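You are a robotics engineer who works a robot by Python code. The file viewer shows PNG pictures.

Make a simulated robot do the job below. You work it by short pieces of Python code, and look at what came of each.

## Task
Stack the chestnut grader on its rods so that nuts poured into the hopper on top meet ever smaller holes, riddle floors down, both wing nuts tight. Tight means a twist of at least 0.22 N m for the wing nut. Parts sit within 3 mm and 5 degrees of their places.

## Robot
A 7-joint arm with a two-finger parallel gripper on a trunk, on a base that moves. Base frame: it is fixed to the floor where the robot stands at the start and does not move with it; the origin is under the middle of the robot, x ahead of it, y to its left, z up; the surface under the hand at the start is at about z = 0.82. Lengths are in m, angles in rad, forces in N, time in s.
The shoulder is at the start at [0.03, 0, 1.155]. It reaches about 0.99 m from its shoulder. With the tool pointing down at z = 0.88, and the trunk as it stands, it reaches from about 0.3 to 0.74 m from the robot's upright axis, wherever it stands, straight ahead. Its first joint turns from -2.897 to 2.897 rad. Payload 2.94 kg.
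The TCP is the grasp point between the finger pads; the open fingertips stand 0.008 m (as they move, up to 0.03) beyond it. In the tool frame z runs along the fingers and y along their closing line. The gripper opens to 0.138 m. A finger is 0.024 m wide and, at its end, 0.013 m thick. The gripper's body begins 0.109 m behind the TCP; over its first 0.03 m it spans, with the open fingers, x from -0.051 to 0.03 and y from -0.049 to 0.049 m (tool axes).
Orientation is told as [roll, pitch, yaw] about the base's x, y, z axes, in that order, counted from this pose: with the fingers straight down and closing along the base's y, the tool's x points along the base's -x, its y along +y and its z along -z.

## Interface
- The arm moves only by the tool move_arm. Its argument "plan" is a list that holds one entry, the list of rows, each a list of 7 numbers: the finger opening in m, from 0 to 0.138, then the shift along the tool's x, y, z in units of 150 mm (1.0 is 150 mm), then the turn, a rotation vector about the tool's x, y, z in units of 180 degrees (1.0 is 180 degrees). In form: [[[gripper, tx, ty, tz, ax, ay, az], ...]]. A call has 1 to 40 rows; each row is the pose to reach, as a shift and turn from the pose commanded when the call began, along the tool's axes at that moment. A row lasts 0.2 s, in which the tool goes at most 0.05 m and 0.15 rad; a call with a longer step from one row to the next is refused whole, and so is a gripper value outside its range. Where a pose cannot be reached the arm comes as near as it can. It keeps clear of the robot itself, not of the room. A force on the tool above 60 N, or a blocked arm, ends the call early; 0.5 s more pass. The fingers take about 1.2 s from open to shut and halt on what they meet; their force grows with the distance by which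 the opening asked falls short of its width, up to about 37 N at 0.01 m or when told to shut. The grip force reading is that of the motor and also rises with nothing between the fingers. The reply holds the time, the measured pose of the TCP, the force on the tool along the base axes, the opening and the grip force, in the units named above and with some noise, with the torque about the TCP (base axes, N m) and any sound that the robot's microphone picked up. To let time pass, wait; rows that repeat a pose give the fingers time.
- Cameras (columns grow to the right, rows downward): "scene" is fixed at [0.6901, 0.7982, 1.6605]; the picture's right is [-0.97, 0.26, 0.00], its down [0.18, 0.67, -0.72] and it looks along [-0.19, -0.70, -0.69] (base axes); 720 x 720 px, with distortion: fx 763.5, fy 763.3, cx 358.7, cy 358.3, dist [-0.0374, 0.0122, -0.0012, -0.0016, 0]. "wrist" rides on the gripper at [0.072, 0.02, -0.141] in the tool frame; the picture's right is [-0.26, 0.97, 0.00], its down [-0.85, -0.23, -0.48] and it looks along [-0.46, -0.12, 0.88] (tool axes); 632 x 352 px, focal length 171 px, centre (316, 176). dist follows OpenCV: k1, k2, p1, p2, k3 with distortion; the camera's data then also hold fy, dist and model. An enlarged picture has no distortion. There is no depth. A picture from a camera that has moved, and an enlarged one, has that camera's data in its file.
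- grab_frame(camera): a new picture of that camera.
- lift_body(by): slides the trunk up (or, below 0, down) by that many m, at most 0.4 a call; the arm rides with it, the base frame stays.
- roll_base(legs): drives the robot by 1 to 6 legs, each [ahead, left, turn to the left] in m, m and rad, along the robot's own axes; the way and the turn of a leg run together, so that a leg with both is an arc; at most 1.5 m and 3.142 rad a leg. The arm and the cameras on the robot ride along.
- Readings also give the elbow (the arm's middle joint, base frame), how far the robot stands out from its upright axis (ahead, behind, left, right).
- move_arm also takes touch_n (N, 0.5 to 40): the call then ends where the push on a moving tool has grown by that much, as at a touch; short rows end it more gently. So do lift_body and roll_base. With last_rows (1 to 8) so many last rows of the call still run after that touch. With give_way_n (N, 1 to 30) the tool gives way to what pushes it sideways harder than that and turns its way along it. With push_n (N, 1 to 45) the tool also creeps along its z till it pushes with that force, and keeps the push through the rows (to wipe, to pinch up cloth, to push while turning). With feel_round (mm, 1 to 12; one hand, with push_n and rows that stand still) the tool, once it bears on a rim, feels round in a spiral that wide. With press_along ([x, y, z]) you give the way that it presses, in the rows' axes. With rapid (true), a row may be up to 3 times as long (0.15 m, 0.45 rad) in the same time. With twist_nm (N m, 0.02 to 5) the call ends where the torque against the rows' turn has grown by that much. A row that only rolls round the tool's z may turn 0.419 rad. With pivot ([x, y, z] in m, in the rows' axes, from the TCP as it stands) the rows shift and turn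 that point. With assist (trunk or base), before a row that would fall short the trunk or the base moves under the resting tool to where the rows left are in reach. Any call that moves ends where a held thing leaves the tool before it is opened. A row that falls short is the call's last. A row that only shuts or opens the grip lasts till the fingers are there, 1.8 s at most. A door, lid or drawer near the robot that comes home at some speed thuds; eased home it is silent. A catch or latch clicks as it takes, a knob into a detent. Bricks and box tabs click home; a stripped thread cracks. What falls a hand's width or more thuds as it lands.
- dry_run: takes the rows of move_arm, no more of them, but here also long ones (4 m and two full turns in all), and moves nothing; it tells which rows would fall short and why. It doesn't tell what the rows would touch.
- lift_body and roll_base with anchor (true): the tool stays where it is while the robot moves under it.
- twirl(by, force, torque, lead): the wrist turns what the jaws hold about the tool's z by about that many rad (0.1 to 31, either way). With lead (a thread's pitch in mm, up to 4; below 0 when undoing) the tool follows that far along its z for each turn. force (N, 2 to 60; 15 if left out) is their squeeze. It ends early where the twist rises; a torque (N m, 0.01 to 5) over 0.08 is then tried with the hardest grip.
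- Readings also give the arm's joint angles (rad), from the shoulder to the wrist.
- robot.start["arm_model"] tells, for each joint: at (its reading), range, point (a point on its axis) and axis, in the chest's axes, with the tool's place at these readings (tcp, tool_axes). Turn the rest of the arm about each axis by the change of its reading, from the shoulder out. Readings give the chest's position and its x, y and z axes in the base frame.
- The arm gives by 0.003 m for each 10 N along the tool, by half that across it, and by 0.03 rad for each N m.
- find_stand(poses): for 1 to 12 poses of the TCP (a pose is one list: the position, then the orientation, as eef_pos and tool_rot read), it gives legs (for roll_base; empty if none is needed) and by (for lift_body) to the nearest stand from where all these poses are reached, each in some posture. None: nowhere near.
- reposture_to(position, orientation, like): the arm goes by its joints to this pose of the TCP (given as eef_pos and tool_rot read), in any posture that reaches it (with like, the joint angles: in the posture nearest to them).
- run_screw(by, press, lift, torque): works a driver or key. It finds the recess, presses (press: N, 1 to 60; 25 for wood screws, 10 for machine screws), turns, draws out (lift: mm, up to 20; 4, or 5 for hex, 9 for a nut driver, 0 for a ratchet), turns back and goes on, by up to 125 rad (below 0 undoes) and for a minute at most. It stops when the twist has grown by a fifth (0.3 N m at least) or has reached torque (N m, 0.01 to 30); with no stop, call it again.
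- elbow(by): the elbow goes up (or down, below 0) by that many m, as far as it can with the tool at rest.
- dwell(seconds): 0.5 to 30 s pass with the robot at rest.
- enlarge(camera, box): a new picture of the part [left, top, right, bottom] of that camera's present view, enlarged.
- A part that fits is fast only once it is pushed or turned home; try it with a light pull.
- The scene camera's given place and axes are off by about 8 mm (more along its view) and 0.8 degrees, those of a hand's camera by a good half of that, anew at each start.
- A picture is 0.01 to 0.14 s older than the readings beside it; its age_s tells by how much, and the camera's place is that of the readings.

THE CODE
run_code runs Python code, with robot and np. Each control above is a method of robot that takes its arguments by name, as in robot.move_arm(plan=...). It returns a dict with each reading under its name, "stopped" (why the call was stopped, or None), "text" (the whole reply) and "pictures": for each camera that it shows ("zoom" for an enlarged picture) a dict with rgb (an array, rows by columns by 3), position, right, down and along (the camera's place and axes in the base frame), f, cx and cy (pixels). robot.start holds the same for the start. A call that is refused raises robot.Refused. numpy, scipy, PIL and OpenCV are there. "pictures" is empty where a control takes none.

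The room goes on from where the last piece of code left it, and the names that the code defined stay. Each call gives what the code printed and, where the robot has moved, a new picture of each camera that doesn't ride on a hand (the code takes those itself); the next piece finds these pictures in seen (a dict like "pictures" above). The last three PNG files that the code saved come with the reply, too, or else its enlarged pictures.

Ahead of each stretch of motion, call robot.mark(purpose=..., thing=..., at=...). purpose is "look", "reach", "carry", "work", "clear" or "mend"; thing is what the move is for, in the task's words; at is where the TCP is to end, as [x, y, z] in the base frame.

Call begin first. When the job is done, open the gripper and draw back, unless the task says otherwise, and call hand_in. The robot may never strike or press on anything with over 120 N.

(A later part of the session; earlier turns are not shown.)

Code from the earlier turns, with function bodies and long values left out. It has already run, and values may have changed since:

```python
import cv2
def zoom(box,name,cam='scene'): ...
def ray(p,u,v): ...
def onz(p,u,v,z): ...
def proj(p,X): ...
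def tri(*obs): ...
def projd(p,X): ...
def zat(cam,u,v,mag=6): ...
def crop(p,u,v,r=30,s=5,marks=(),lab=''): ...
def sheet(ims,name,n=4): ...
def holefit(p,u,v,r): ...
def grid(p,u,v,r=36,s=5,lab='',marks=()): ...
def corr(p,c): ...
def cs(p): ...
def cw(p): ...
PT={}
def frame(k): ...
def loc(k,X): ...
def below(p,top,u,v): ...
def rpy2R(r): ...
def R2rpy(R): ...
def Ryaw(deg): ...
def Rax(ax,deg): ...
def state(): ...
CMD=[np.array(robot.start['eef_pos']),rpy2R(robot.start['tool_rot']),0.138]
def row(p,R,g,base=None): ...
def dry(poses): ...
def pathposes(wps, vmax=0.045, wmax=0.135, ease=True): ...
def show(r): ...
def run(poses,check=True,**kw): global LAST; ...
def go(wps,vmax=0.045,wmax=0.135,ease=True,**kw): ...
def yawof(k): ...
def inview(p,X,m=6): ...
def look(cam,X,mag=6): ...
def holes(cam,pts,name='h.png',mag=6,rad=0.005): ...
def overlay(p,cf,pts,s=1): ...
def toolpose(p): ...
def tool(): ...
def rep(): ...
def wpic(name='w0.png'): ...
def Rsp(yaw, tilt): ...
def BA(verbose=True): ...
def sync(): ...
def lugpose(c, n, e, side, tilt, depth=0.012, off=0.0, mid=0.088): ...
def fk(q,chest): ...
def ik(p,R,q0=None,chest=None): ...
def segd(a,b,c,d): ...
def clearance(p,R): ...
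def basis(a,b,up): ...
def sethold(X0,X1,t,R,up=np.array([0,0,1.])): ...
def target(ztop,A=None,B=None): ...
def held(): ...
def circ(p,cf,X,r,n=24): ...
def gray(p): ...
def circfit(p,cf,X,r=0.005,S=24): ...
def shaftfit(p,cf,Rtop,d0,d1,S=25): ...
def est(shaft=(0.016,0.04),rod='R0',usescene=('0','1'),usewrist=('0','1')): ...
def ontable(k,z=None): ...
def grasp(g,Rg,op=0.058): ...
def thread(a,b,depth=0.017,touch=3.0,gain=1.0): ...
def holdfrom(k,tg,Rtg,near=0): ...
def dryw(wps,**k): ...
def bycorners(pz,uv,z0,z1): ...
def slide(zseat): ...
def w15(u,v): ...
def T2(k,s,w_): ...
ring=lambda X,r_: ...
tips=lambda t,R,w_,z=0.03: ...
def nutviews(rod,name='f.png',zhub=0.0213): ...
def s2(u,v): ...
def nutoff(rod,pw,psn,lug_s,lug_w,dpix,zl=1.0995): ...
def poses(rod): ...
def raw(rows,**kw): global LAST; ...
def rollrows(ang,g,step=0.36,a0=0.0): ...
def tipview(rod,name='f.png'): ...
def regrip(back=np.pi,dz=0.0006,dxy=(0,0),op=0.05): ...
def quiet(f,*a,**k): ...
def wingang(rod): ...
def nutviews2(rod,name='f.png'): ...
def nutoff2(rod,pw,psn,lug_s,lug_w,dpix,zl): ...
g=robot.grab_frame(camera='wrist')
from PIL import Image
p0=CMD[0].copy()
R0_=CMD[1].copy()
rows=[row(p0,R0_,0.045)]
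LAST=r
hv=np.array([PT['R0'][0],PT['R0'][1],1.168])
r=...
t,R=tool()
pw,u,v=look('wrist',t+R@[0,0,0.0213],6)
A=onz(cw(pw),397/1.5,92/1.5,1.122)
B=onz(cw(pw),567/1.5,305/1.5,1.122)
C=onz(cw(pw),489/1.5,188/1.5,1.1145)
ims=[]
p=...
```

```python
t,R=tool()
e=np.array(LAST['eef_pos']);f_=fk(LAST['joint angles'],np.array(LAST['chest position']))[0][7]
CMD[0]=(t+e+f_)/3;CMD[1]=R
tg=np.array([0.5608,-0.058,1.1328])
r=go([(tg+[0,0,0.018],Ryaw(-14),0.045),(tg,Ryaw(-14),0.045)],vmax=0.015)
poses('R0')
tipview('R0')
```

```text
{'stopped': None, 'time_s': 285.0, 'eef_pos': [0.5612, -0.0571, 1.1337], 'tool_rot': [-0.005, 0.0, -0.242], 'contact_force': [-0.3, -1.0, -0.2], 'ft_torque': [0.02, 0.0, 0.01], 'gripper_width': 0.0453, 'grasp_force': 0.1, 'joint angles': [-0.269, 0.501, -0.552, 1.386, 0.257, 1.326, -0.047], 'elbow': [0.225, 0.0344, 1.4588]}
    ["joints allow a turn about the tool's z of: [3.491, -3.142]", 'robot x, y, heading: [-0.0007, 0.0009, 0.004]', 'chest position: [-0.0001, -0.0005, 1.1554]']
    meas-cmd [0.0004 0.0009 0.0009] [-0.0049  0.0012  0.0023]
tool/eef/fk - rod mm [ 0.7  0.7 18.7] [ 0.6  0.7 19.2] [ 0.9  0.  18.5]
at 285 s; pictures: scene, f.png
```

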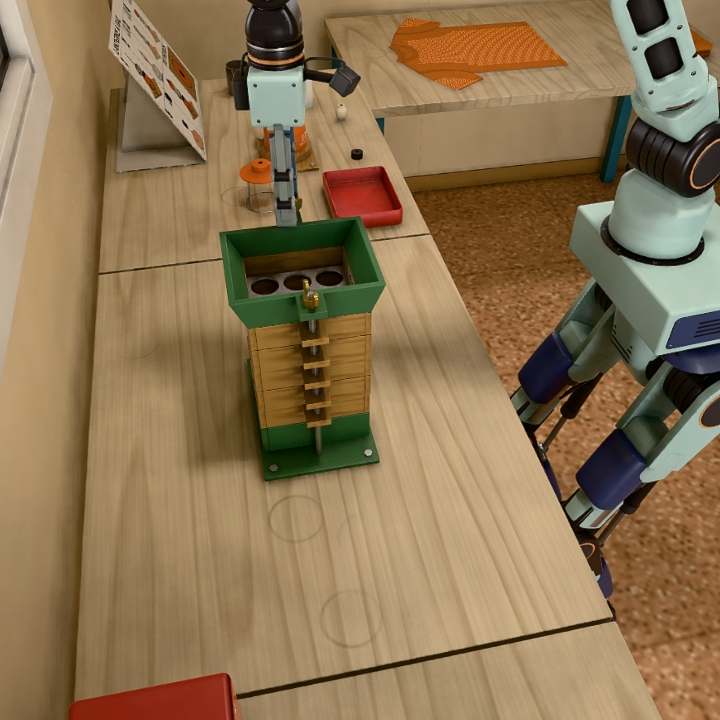

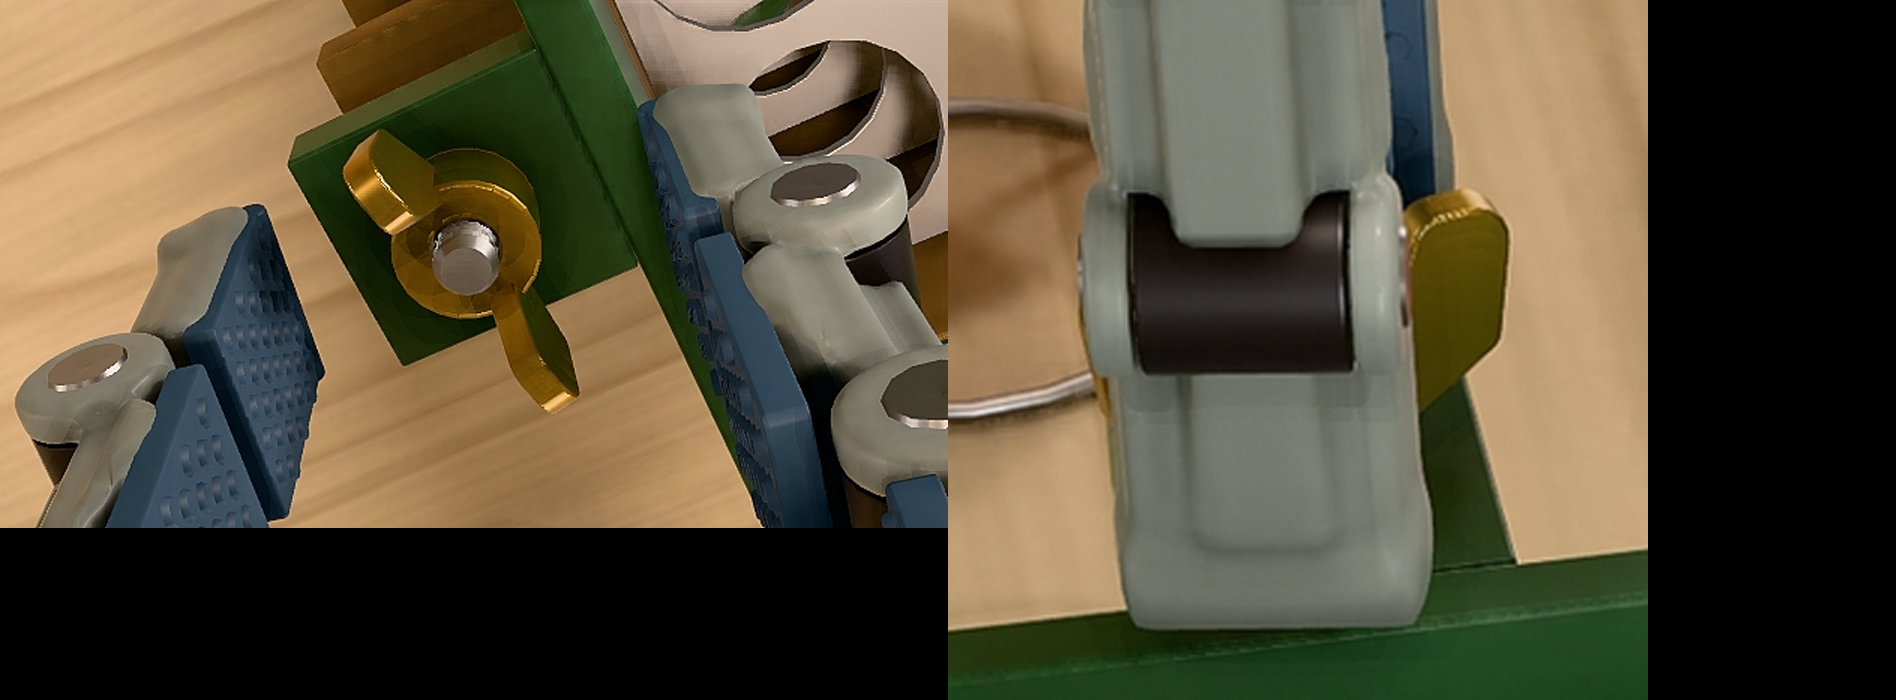

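```python
robot.mark(purpose='work',thing='first wing nut',at=[0.561,-0.058,1.133])
r=quiet(raw,[[0.0,0,0,0,0,0,0]])
for i in range(5):
    if r['ft_torque'][2]>=0.42: break
    r=quiet(raw,rollrows(0.028,0.0,0.0167))
tipview('R0')
```

```text
None 285.9 [0.5605, -0.056, 1.1327] -14 F [-1.1, -1.0, 0.0] T [-0.03, 0.13, 0.01] 0.0168 j7 -0.047 []
None 286.7 [0.5605, -0.0561, 1.1327] -15 F [-0.8, -2.1, 0.2] T [-0.01, -0.02, 0.34] 0.0168 j7 -0.03 []
None 287.4 [0.5605, -0.0561, 1.1327] -16 F [-0.6, -2.7, -0.3] T [-0.03, 0.02, 0.47] 0.0168 j7 -0.007 []
at 287 s; pictures: scene, f.png
```

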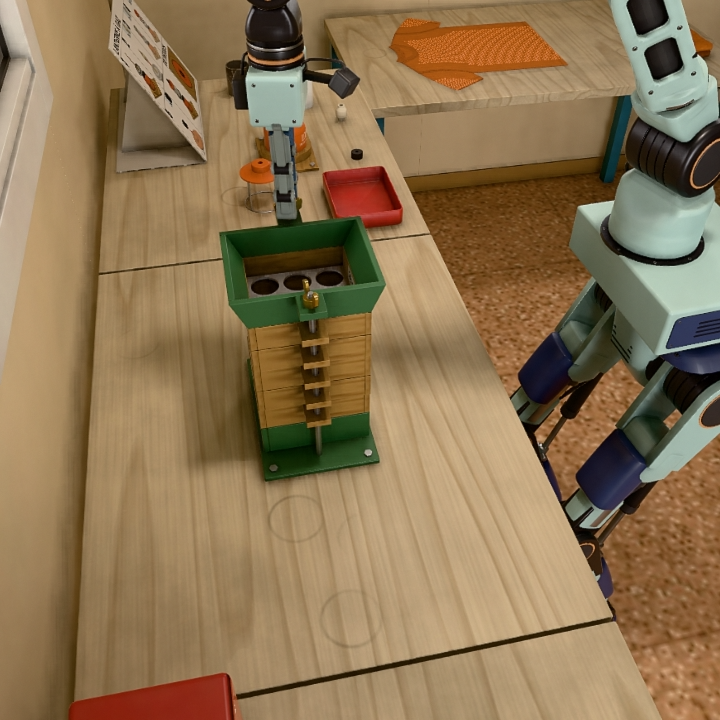

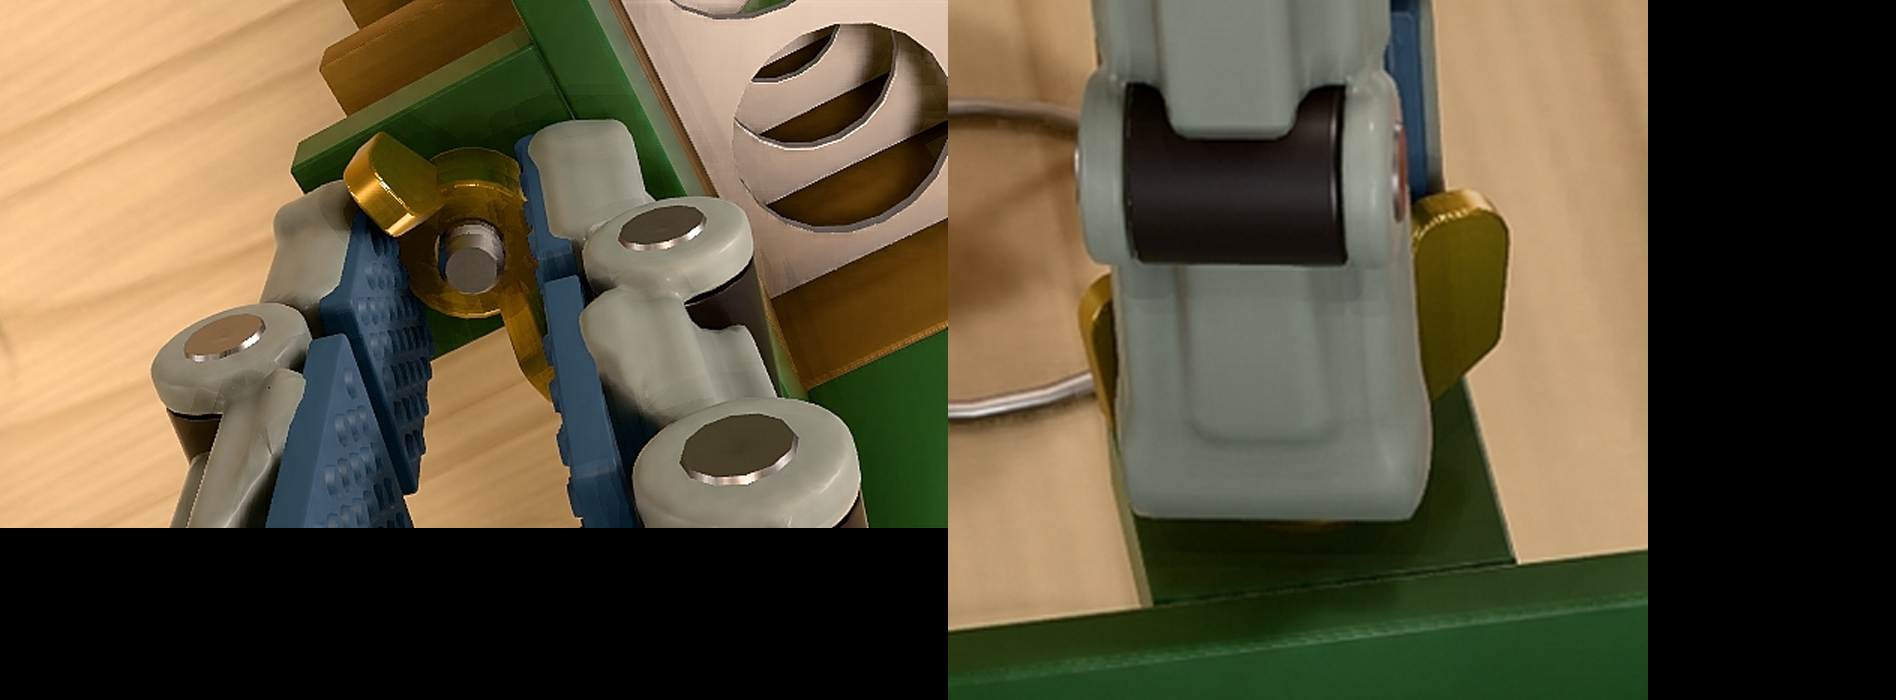

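```python
robot.mark(purpose='clear',thing='first wing nut',at=[0.43,-0.06,1.22])
sync();p0=CMD[0].copy();R0_=CMD[1].copy()
r=robot.move_arm(plan=[[row(p0,R0_,0.045)]]);LAST=r;print(r['gripper_width'],r['contact_force'],r['ft_torque'],r['stopped'])
CMD[2]=0.045
r=go([(p0+[0,0,0.036],R0_,0.045),(p0+[-0.03,0,0.07],R0_,0.09),(np.array([0.43,-0.06,1.22]),R0_,0.12)],vmax=0.04)
zoom([205,185,415,395],'a.png')
zoom([225,300,405,490],'b.png')
pw=robot.grab_frame(camera='wrist')['pictures']['wrist']
Image.fromarray(pw['rgb']).resize((1264,704),Image.LANCZOS).save('w.png')
```

```text
0.0446 [0.5, -0.1, 0.0] [0.01, 0.03, 0.01] None
{'stopped': None, 'time_s': 289.7, 'eef_pos': [0.4312, -0.0584, 1.2204], 'tool_rot': [-0.003, 0.001, -0.3], 'contact_force': [-0.6, 0.7, 0.7], 'ft_torque': [-0.04, 0.0, -0.01], 'gripper_width': 0.1193, 'grasp_force': 0.1, 'joint angles': [-0.4, 0.063, -0.569, 1.676, 0.03, 1.414, 0.127], 'elbow': [0.0816, 0.0017, 1.5125]}
    ["joints allow a turn about the tool's z of: [2.793, -3.142]", 'robot x, y, heading: [-0.0007, 0.0009, 0.004]', 'chest position: [0.0001, -0.0004, 1.1554]']
    meas-cmd [0.0012 0.0016 0.0004] [ 0.0019  0.0009 -0.0153]
at 290 s; pictures: scene, a.png, b.png, w.png
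```

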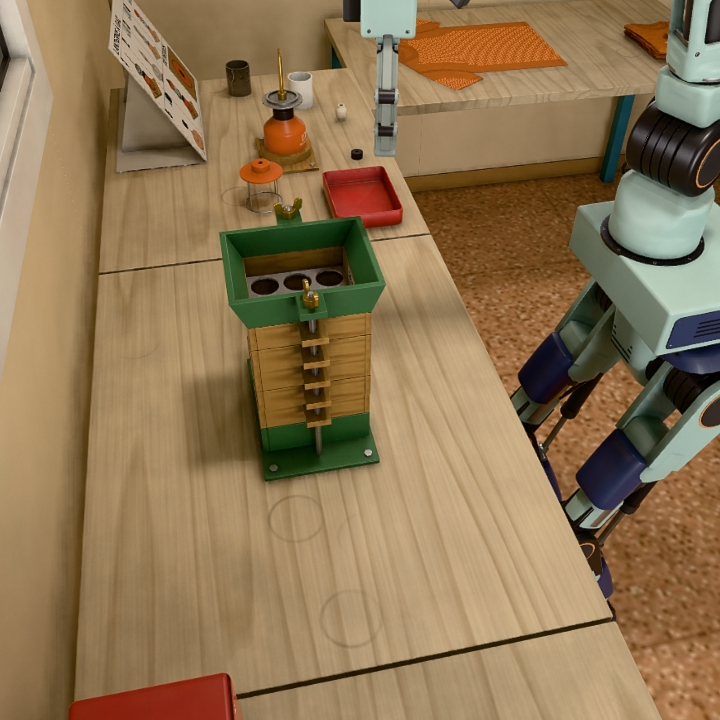

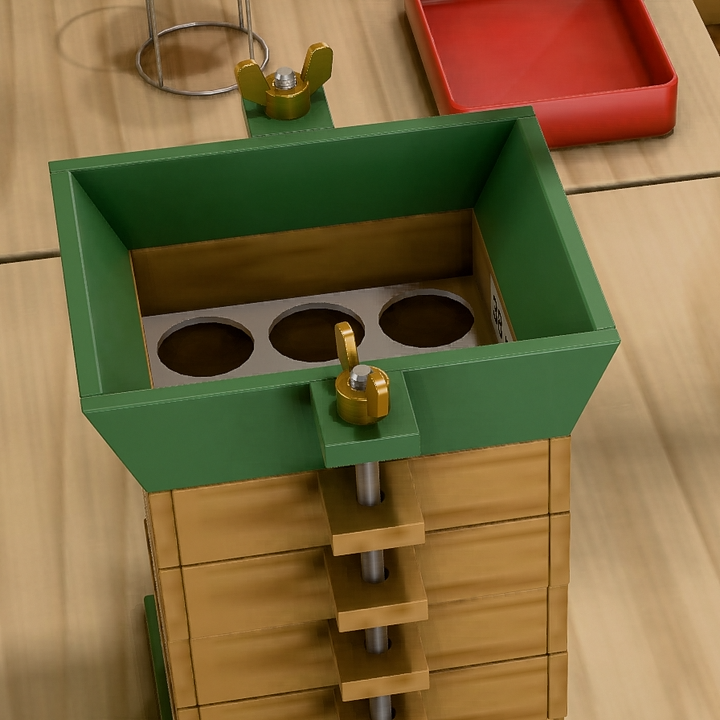

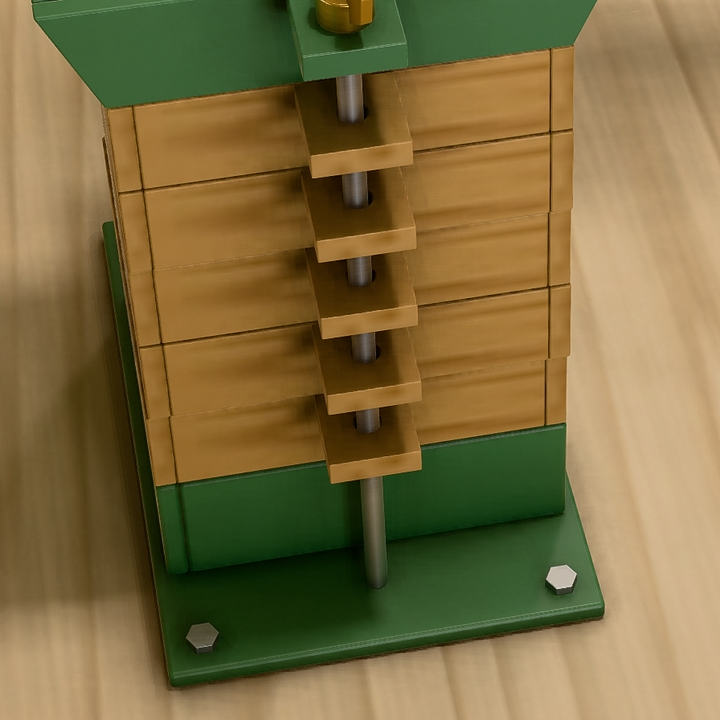

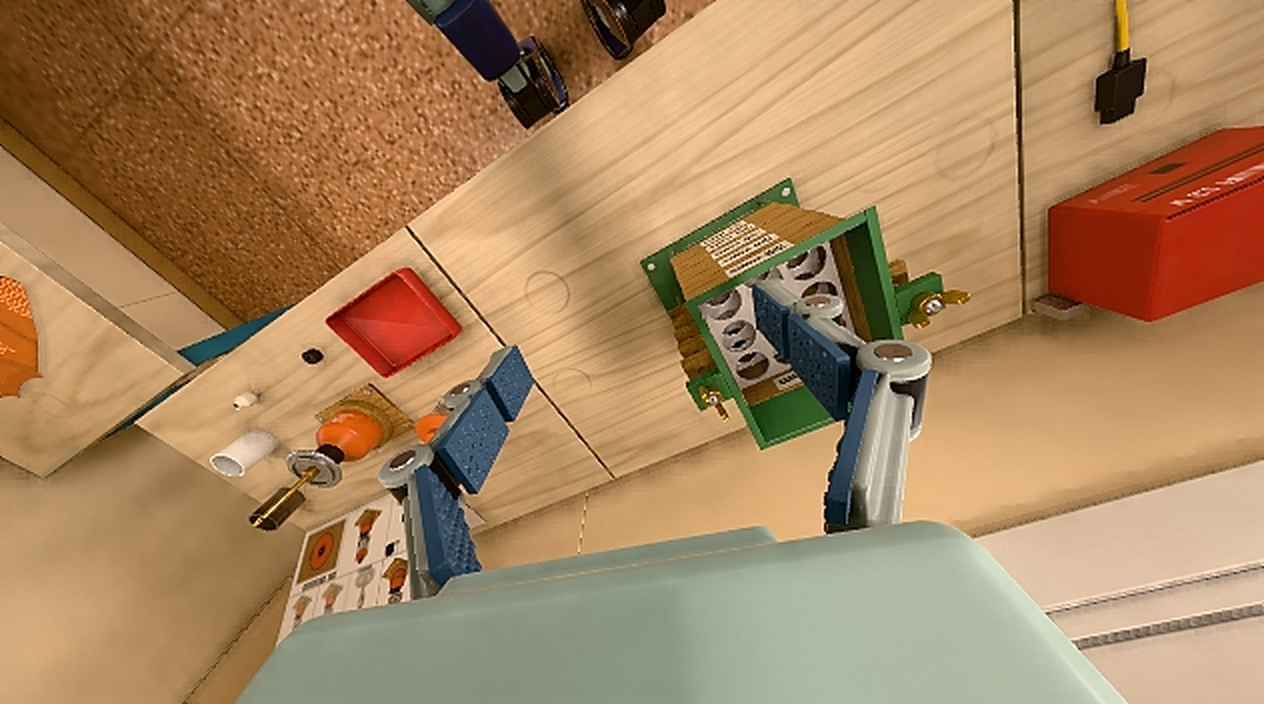

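```python
z=robot.enlarge(camera='wrist',box=[325,96,430,154])['pictures']['zoom']
im=Image.fromarray(z['rgb']);im=im.resize((im.width*2,im.height*2),Image.LANCZOS);im.save('a.png')
s1=robot.grab_frame(camera='scene')['pictures']['scene']['rgb'];s0=robot.start['pictures']['scene']['rgb']
Image.fromarray(np.hstack([s0,s1])).save('b.png')
```

```text
at 290 s; pictures: a.png, b.png
```

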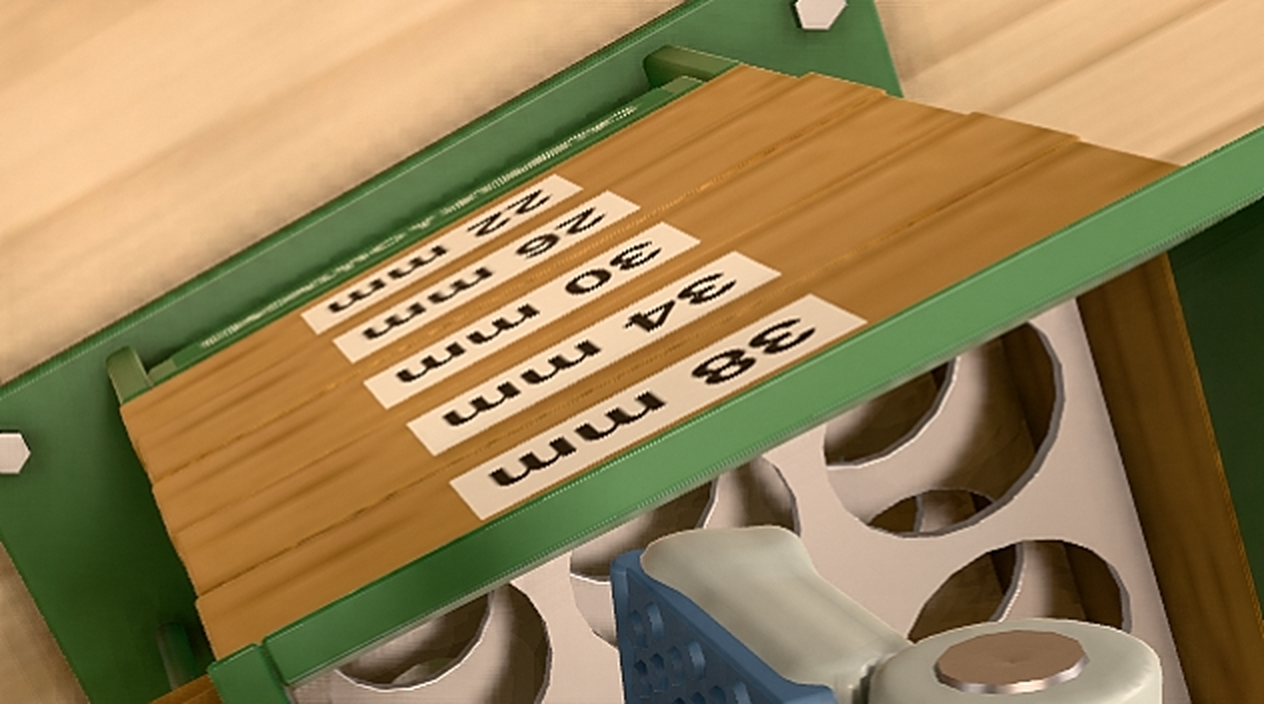

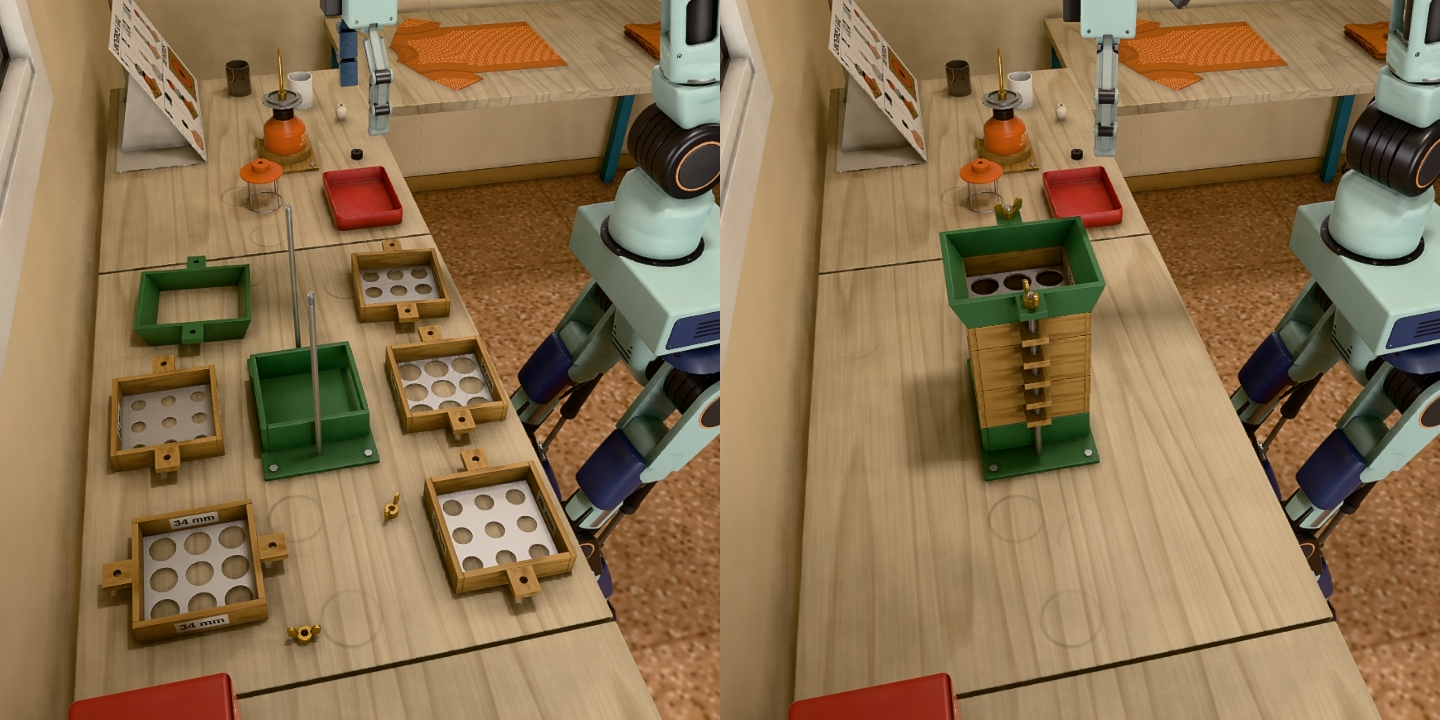

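Request:
hand_in()

```text
Handed in.
```

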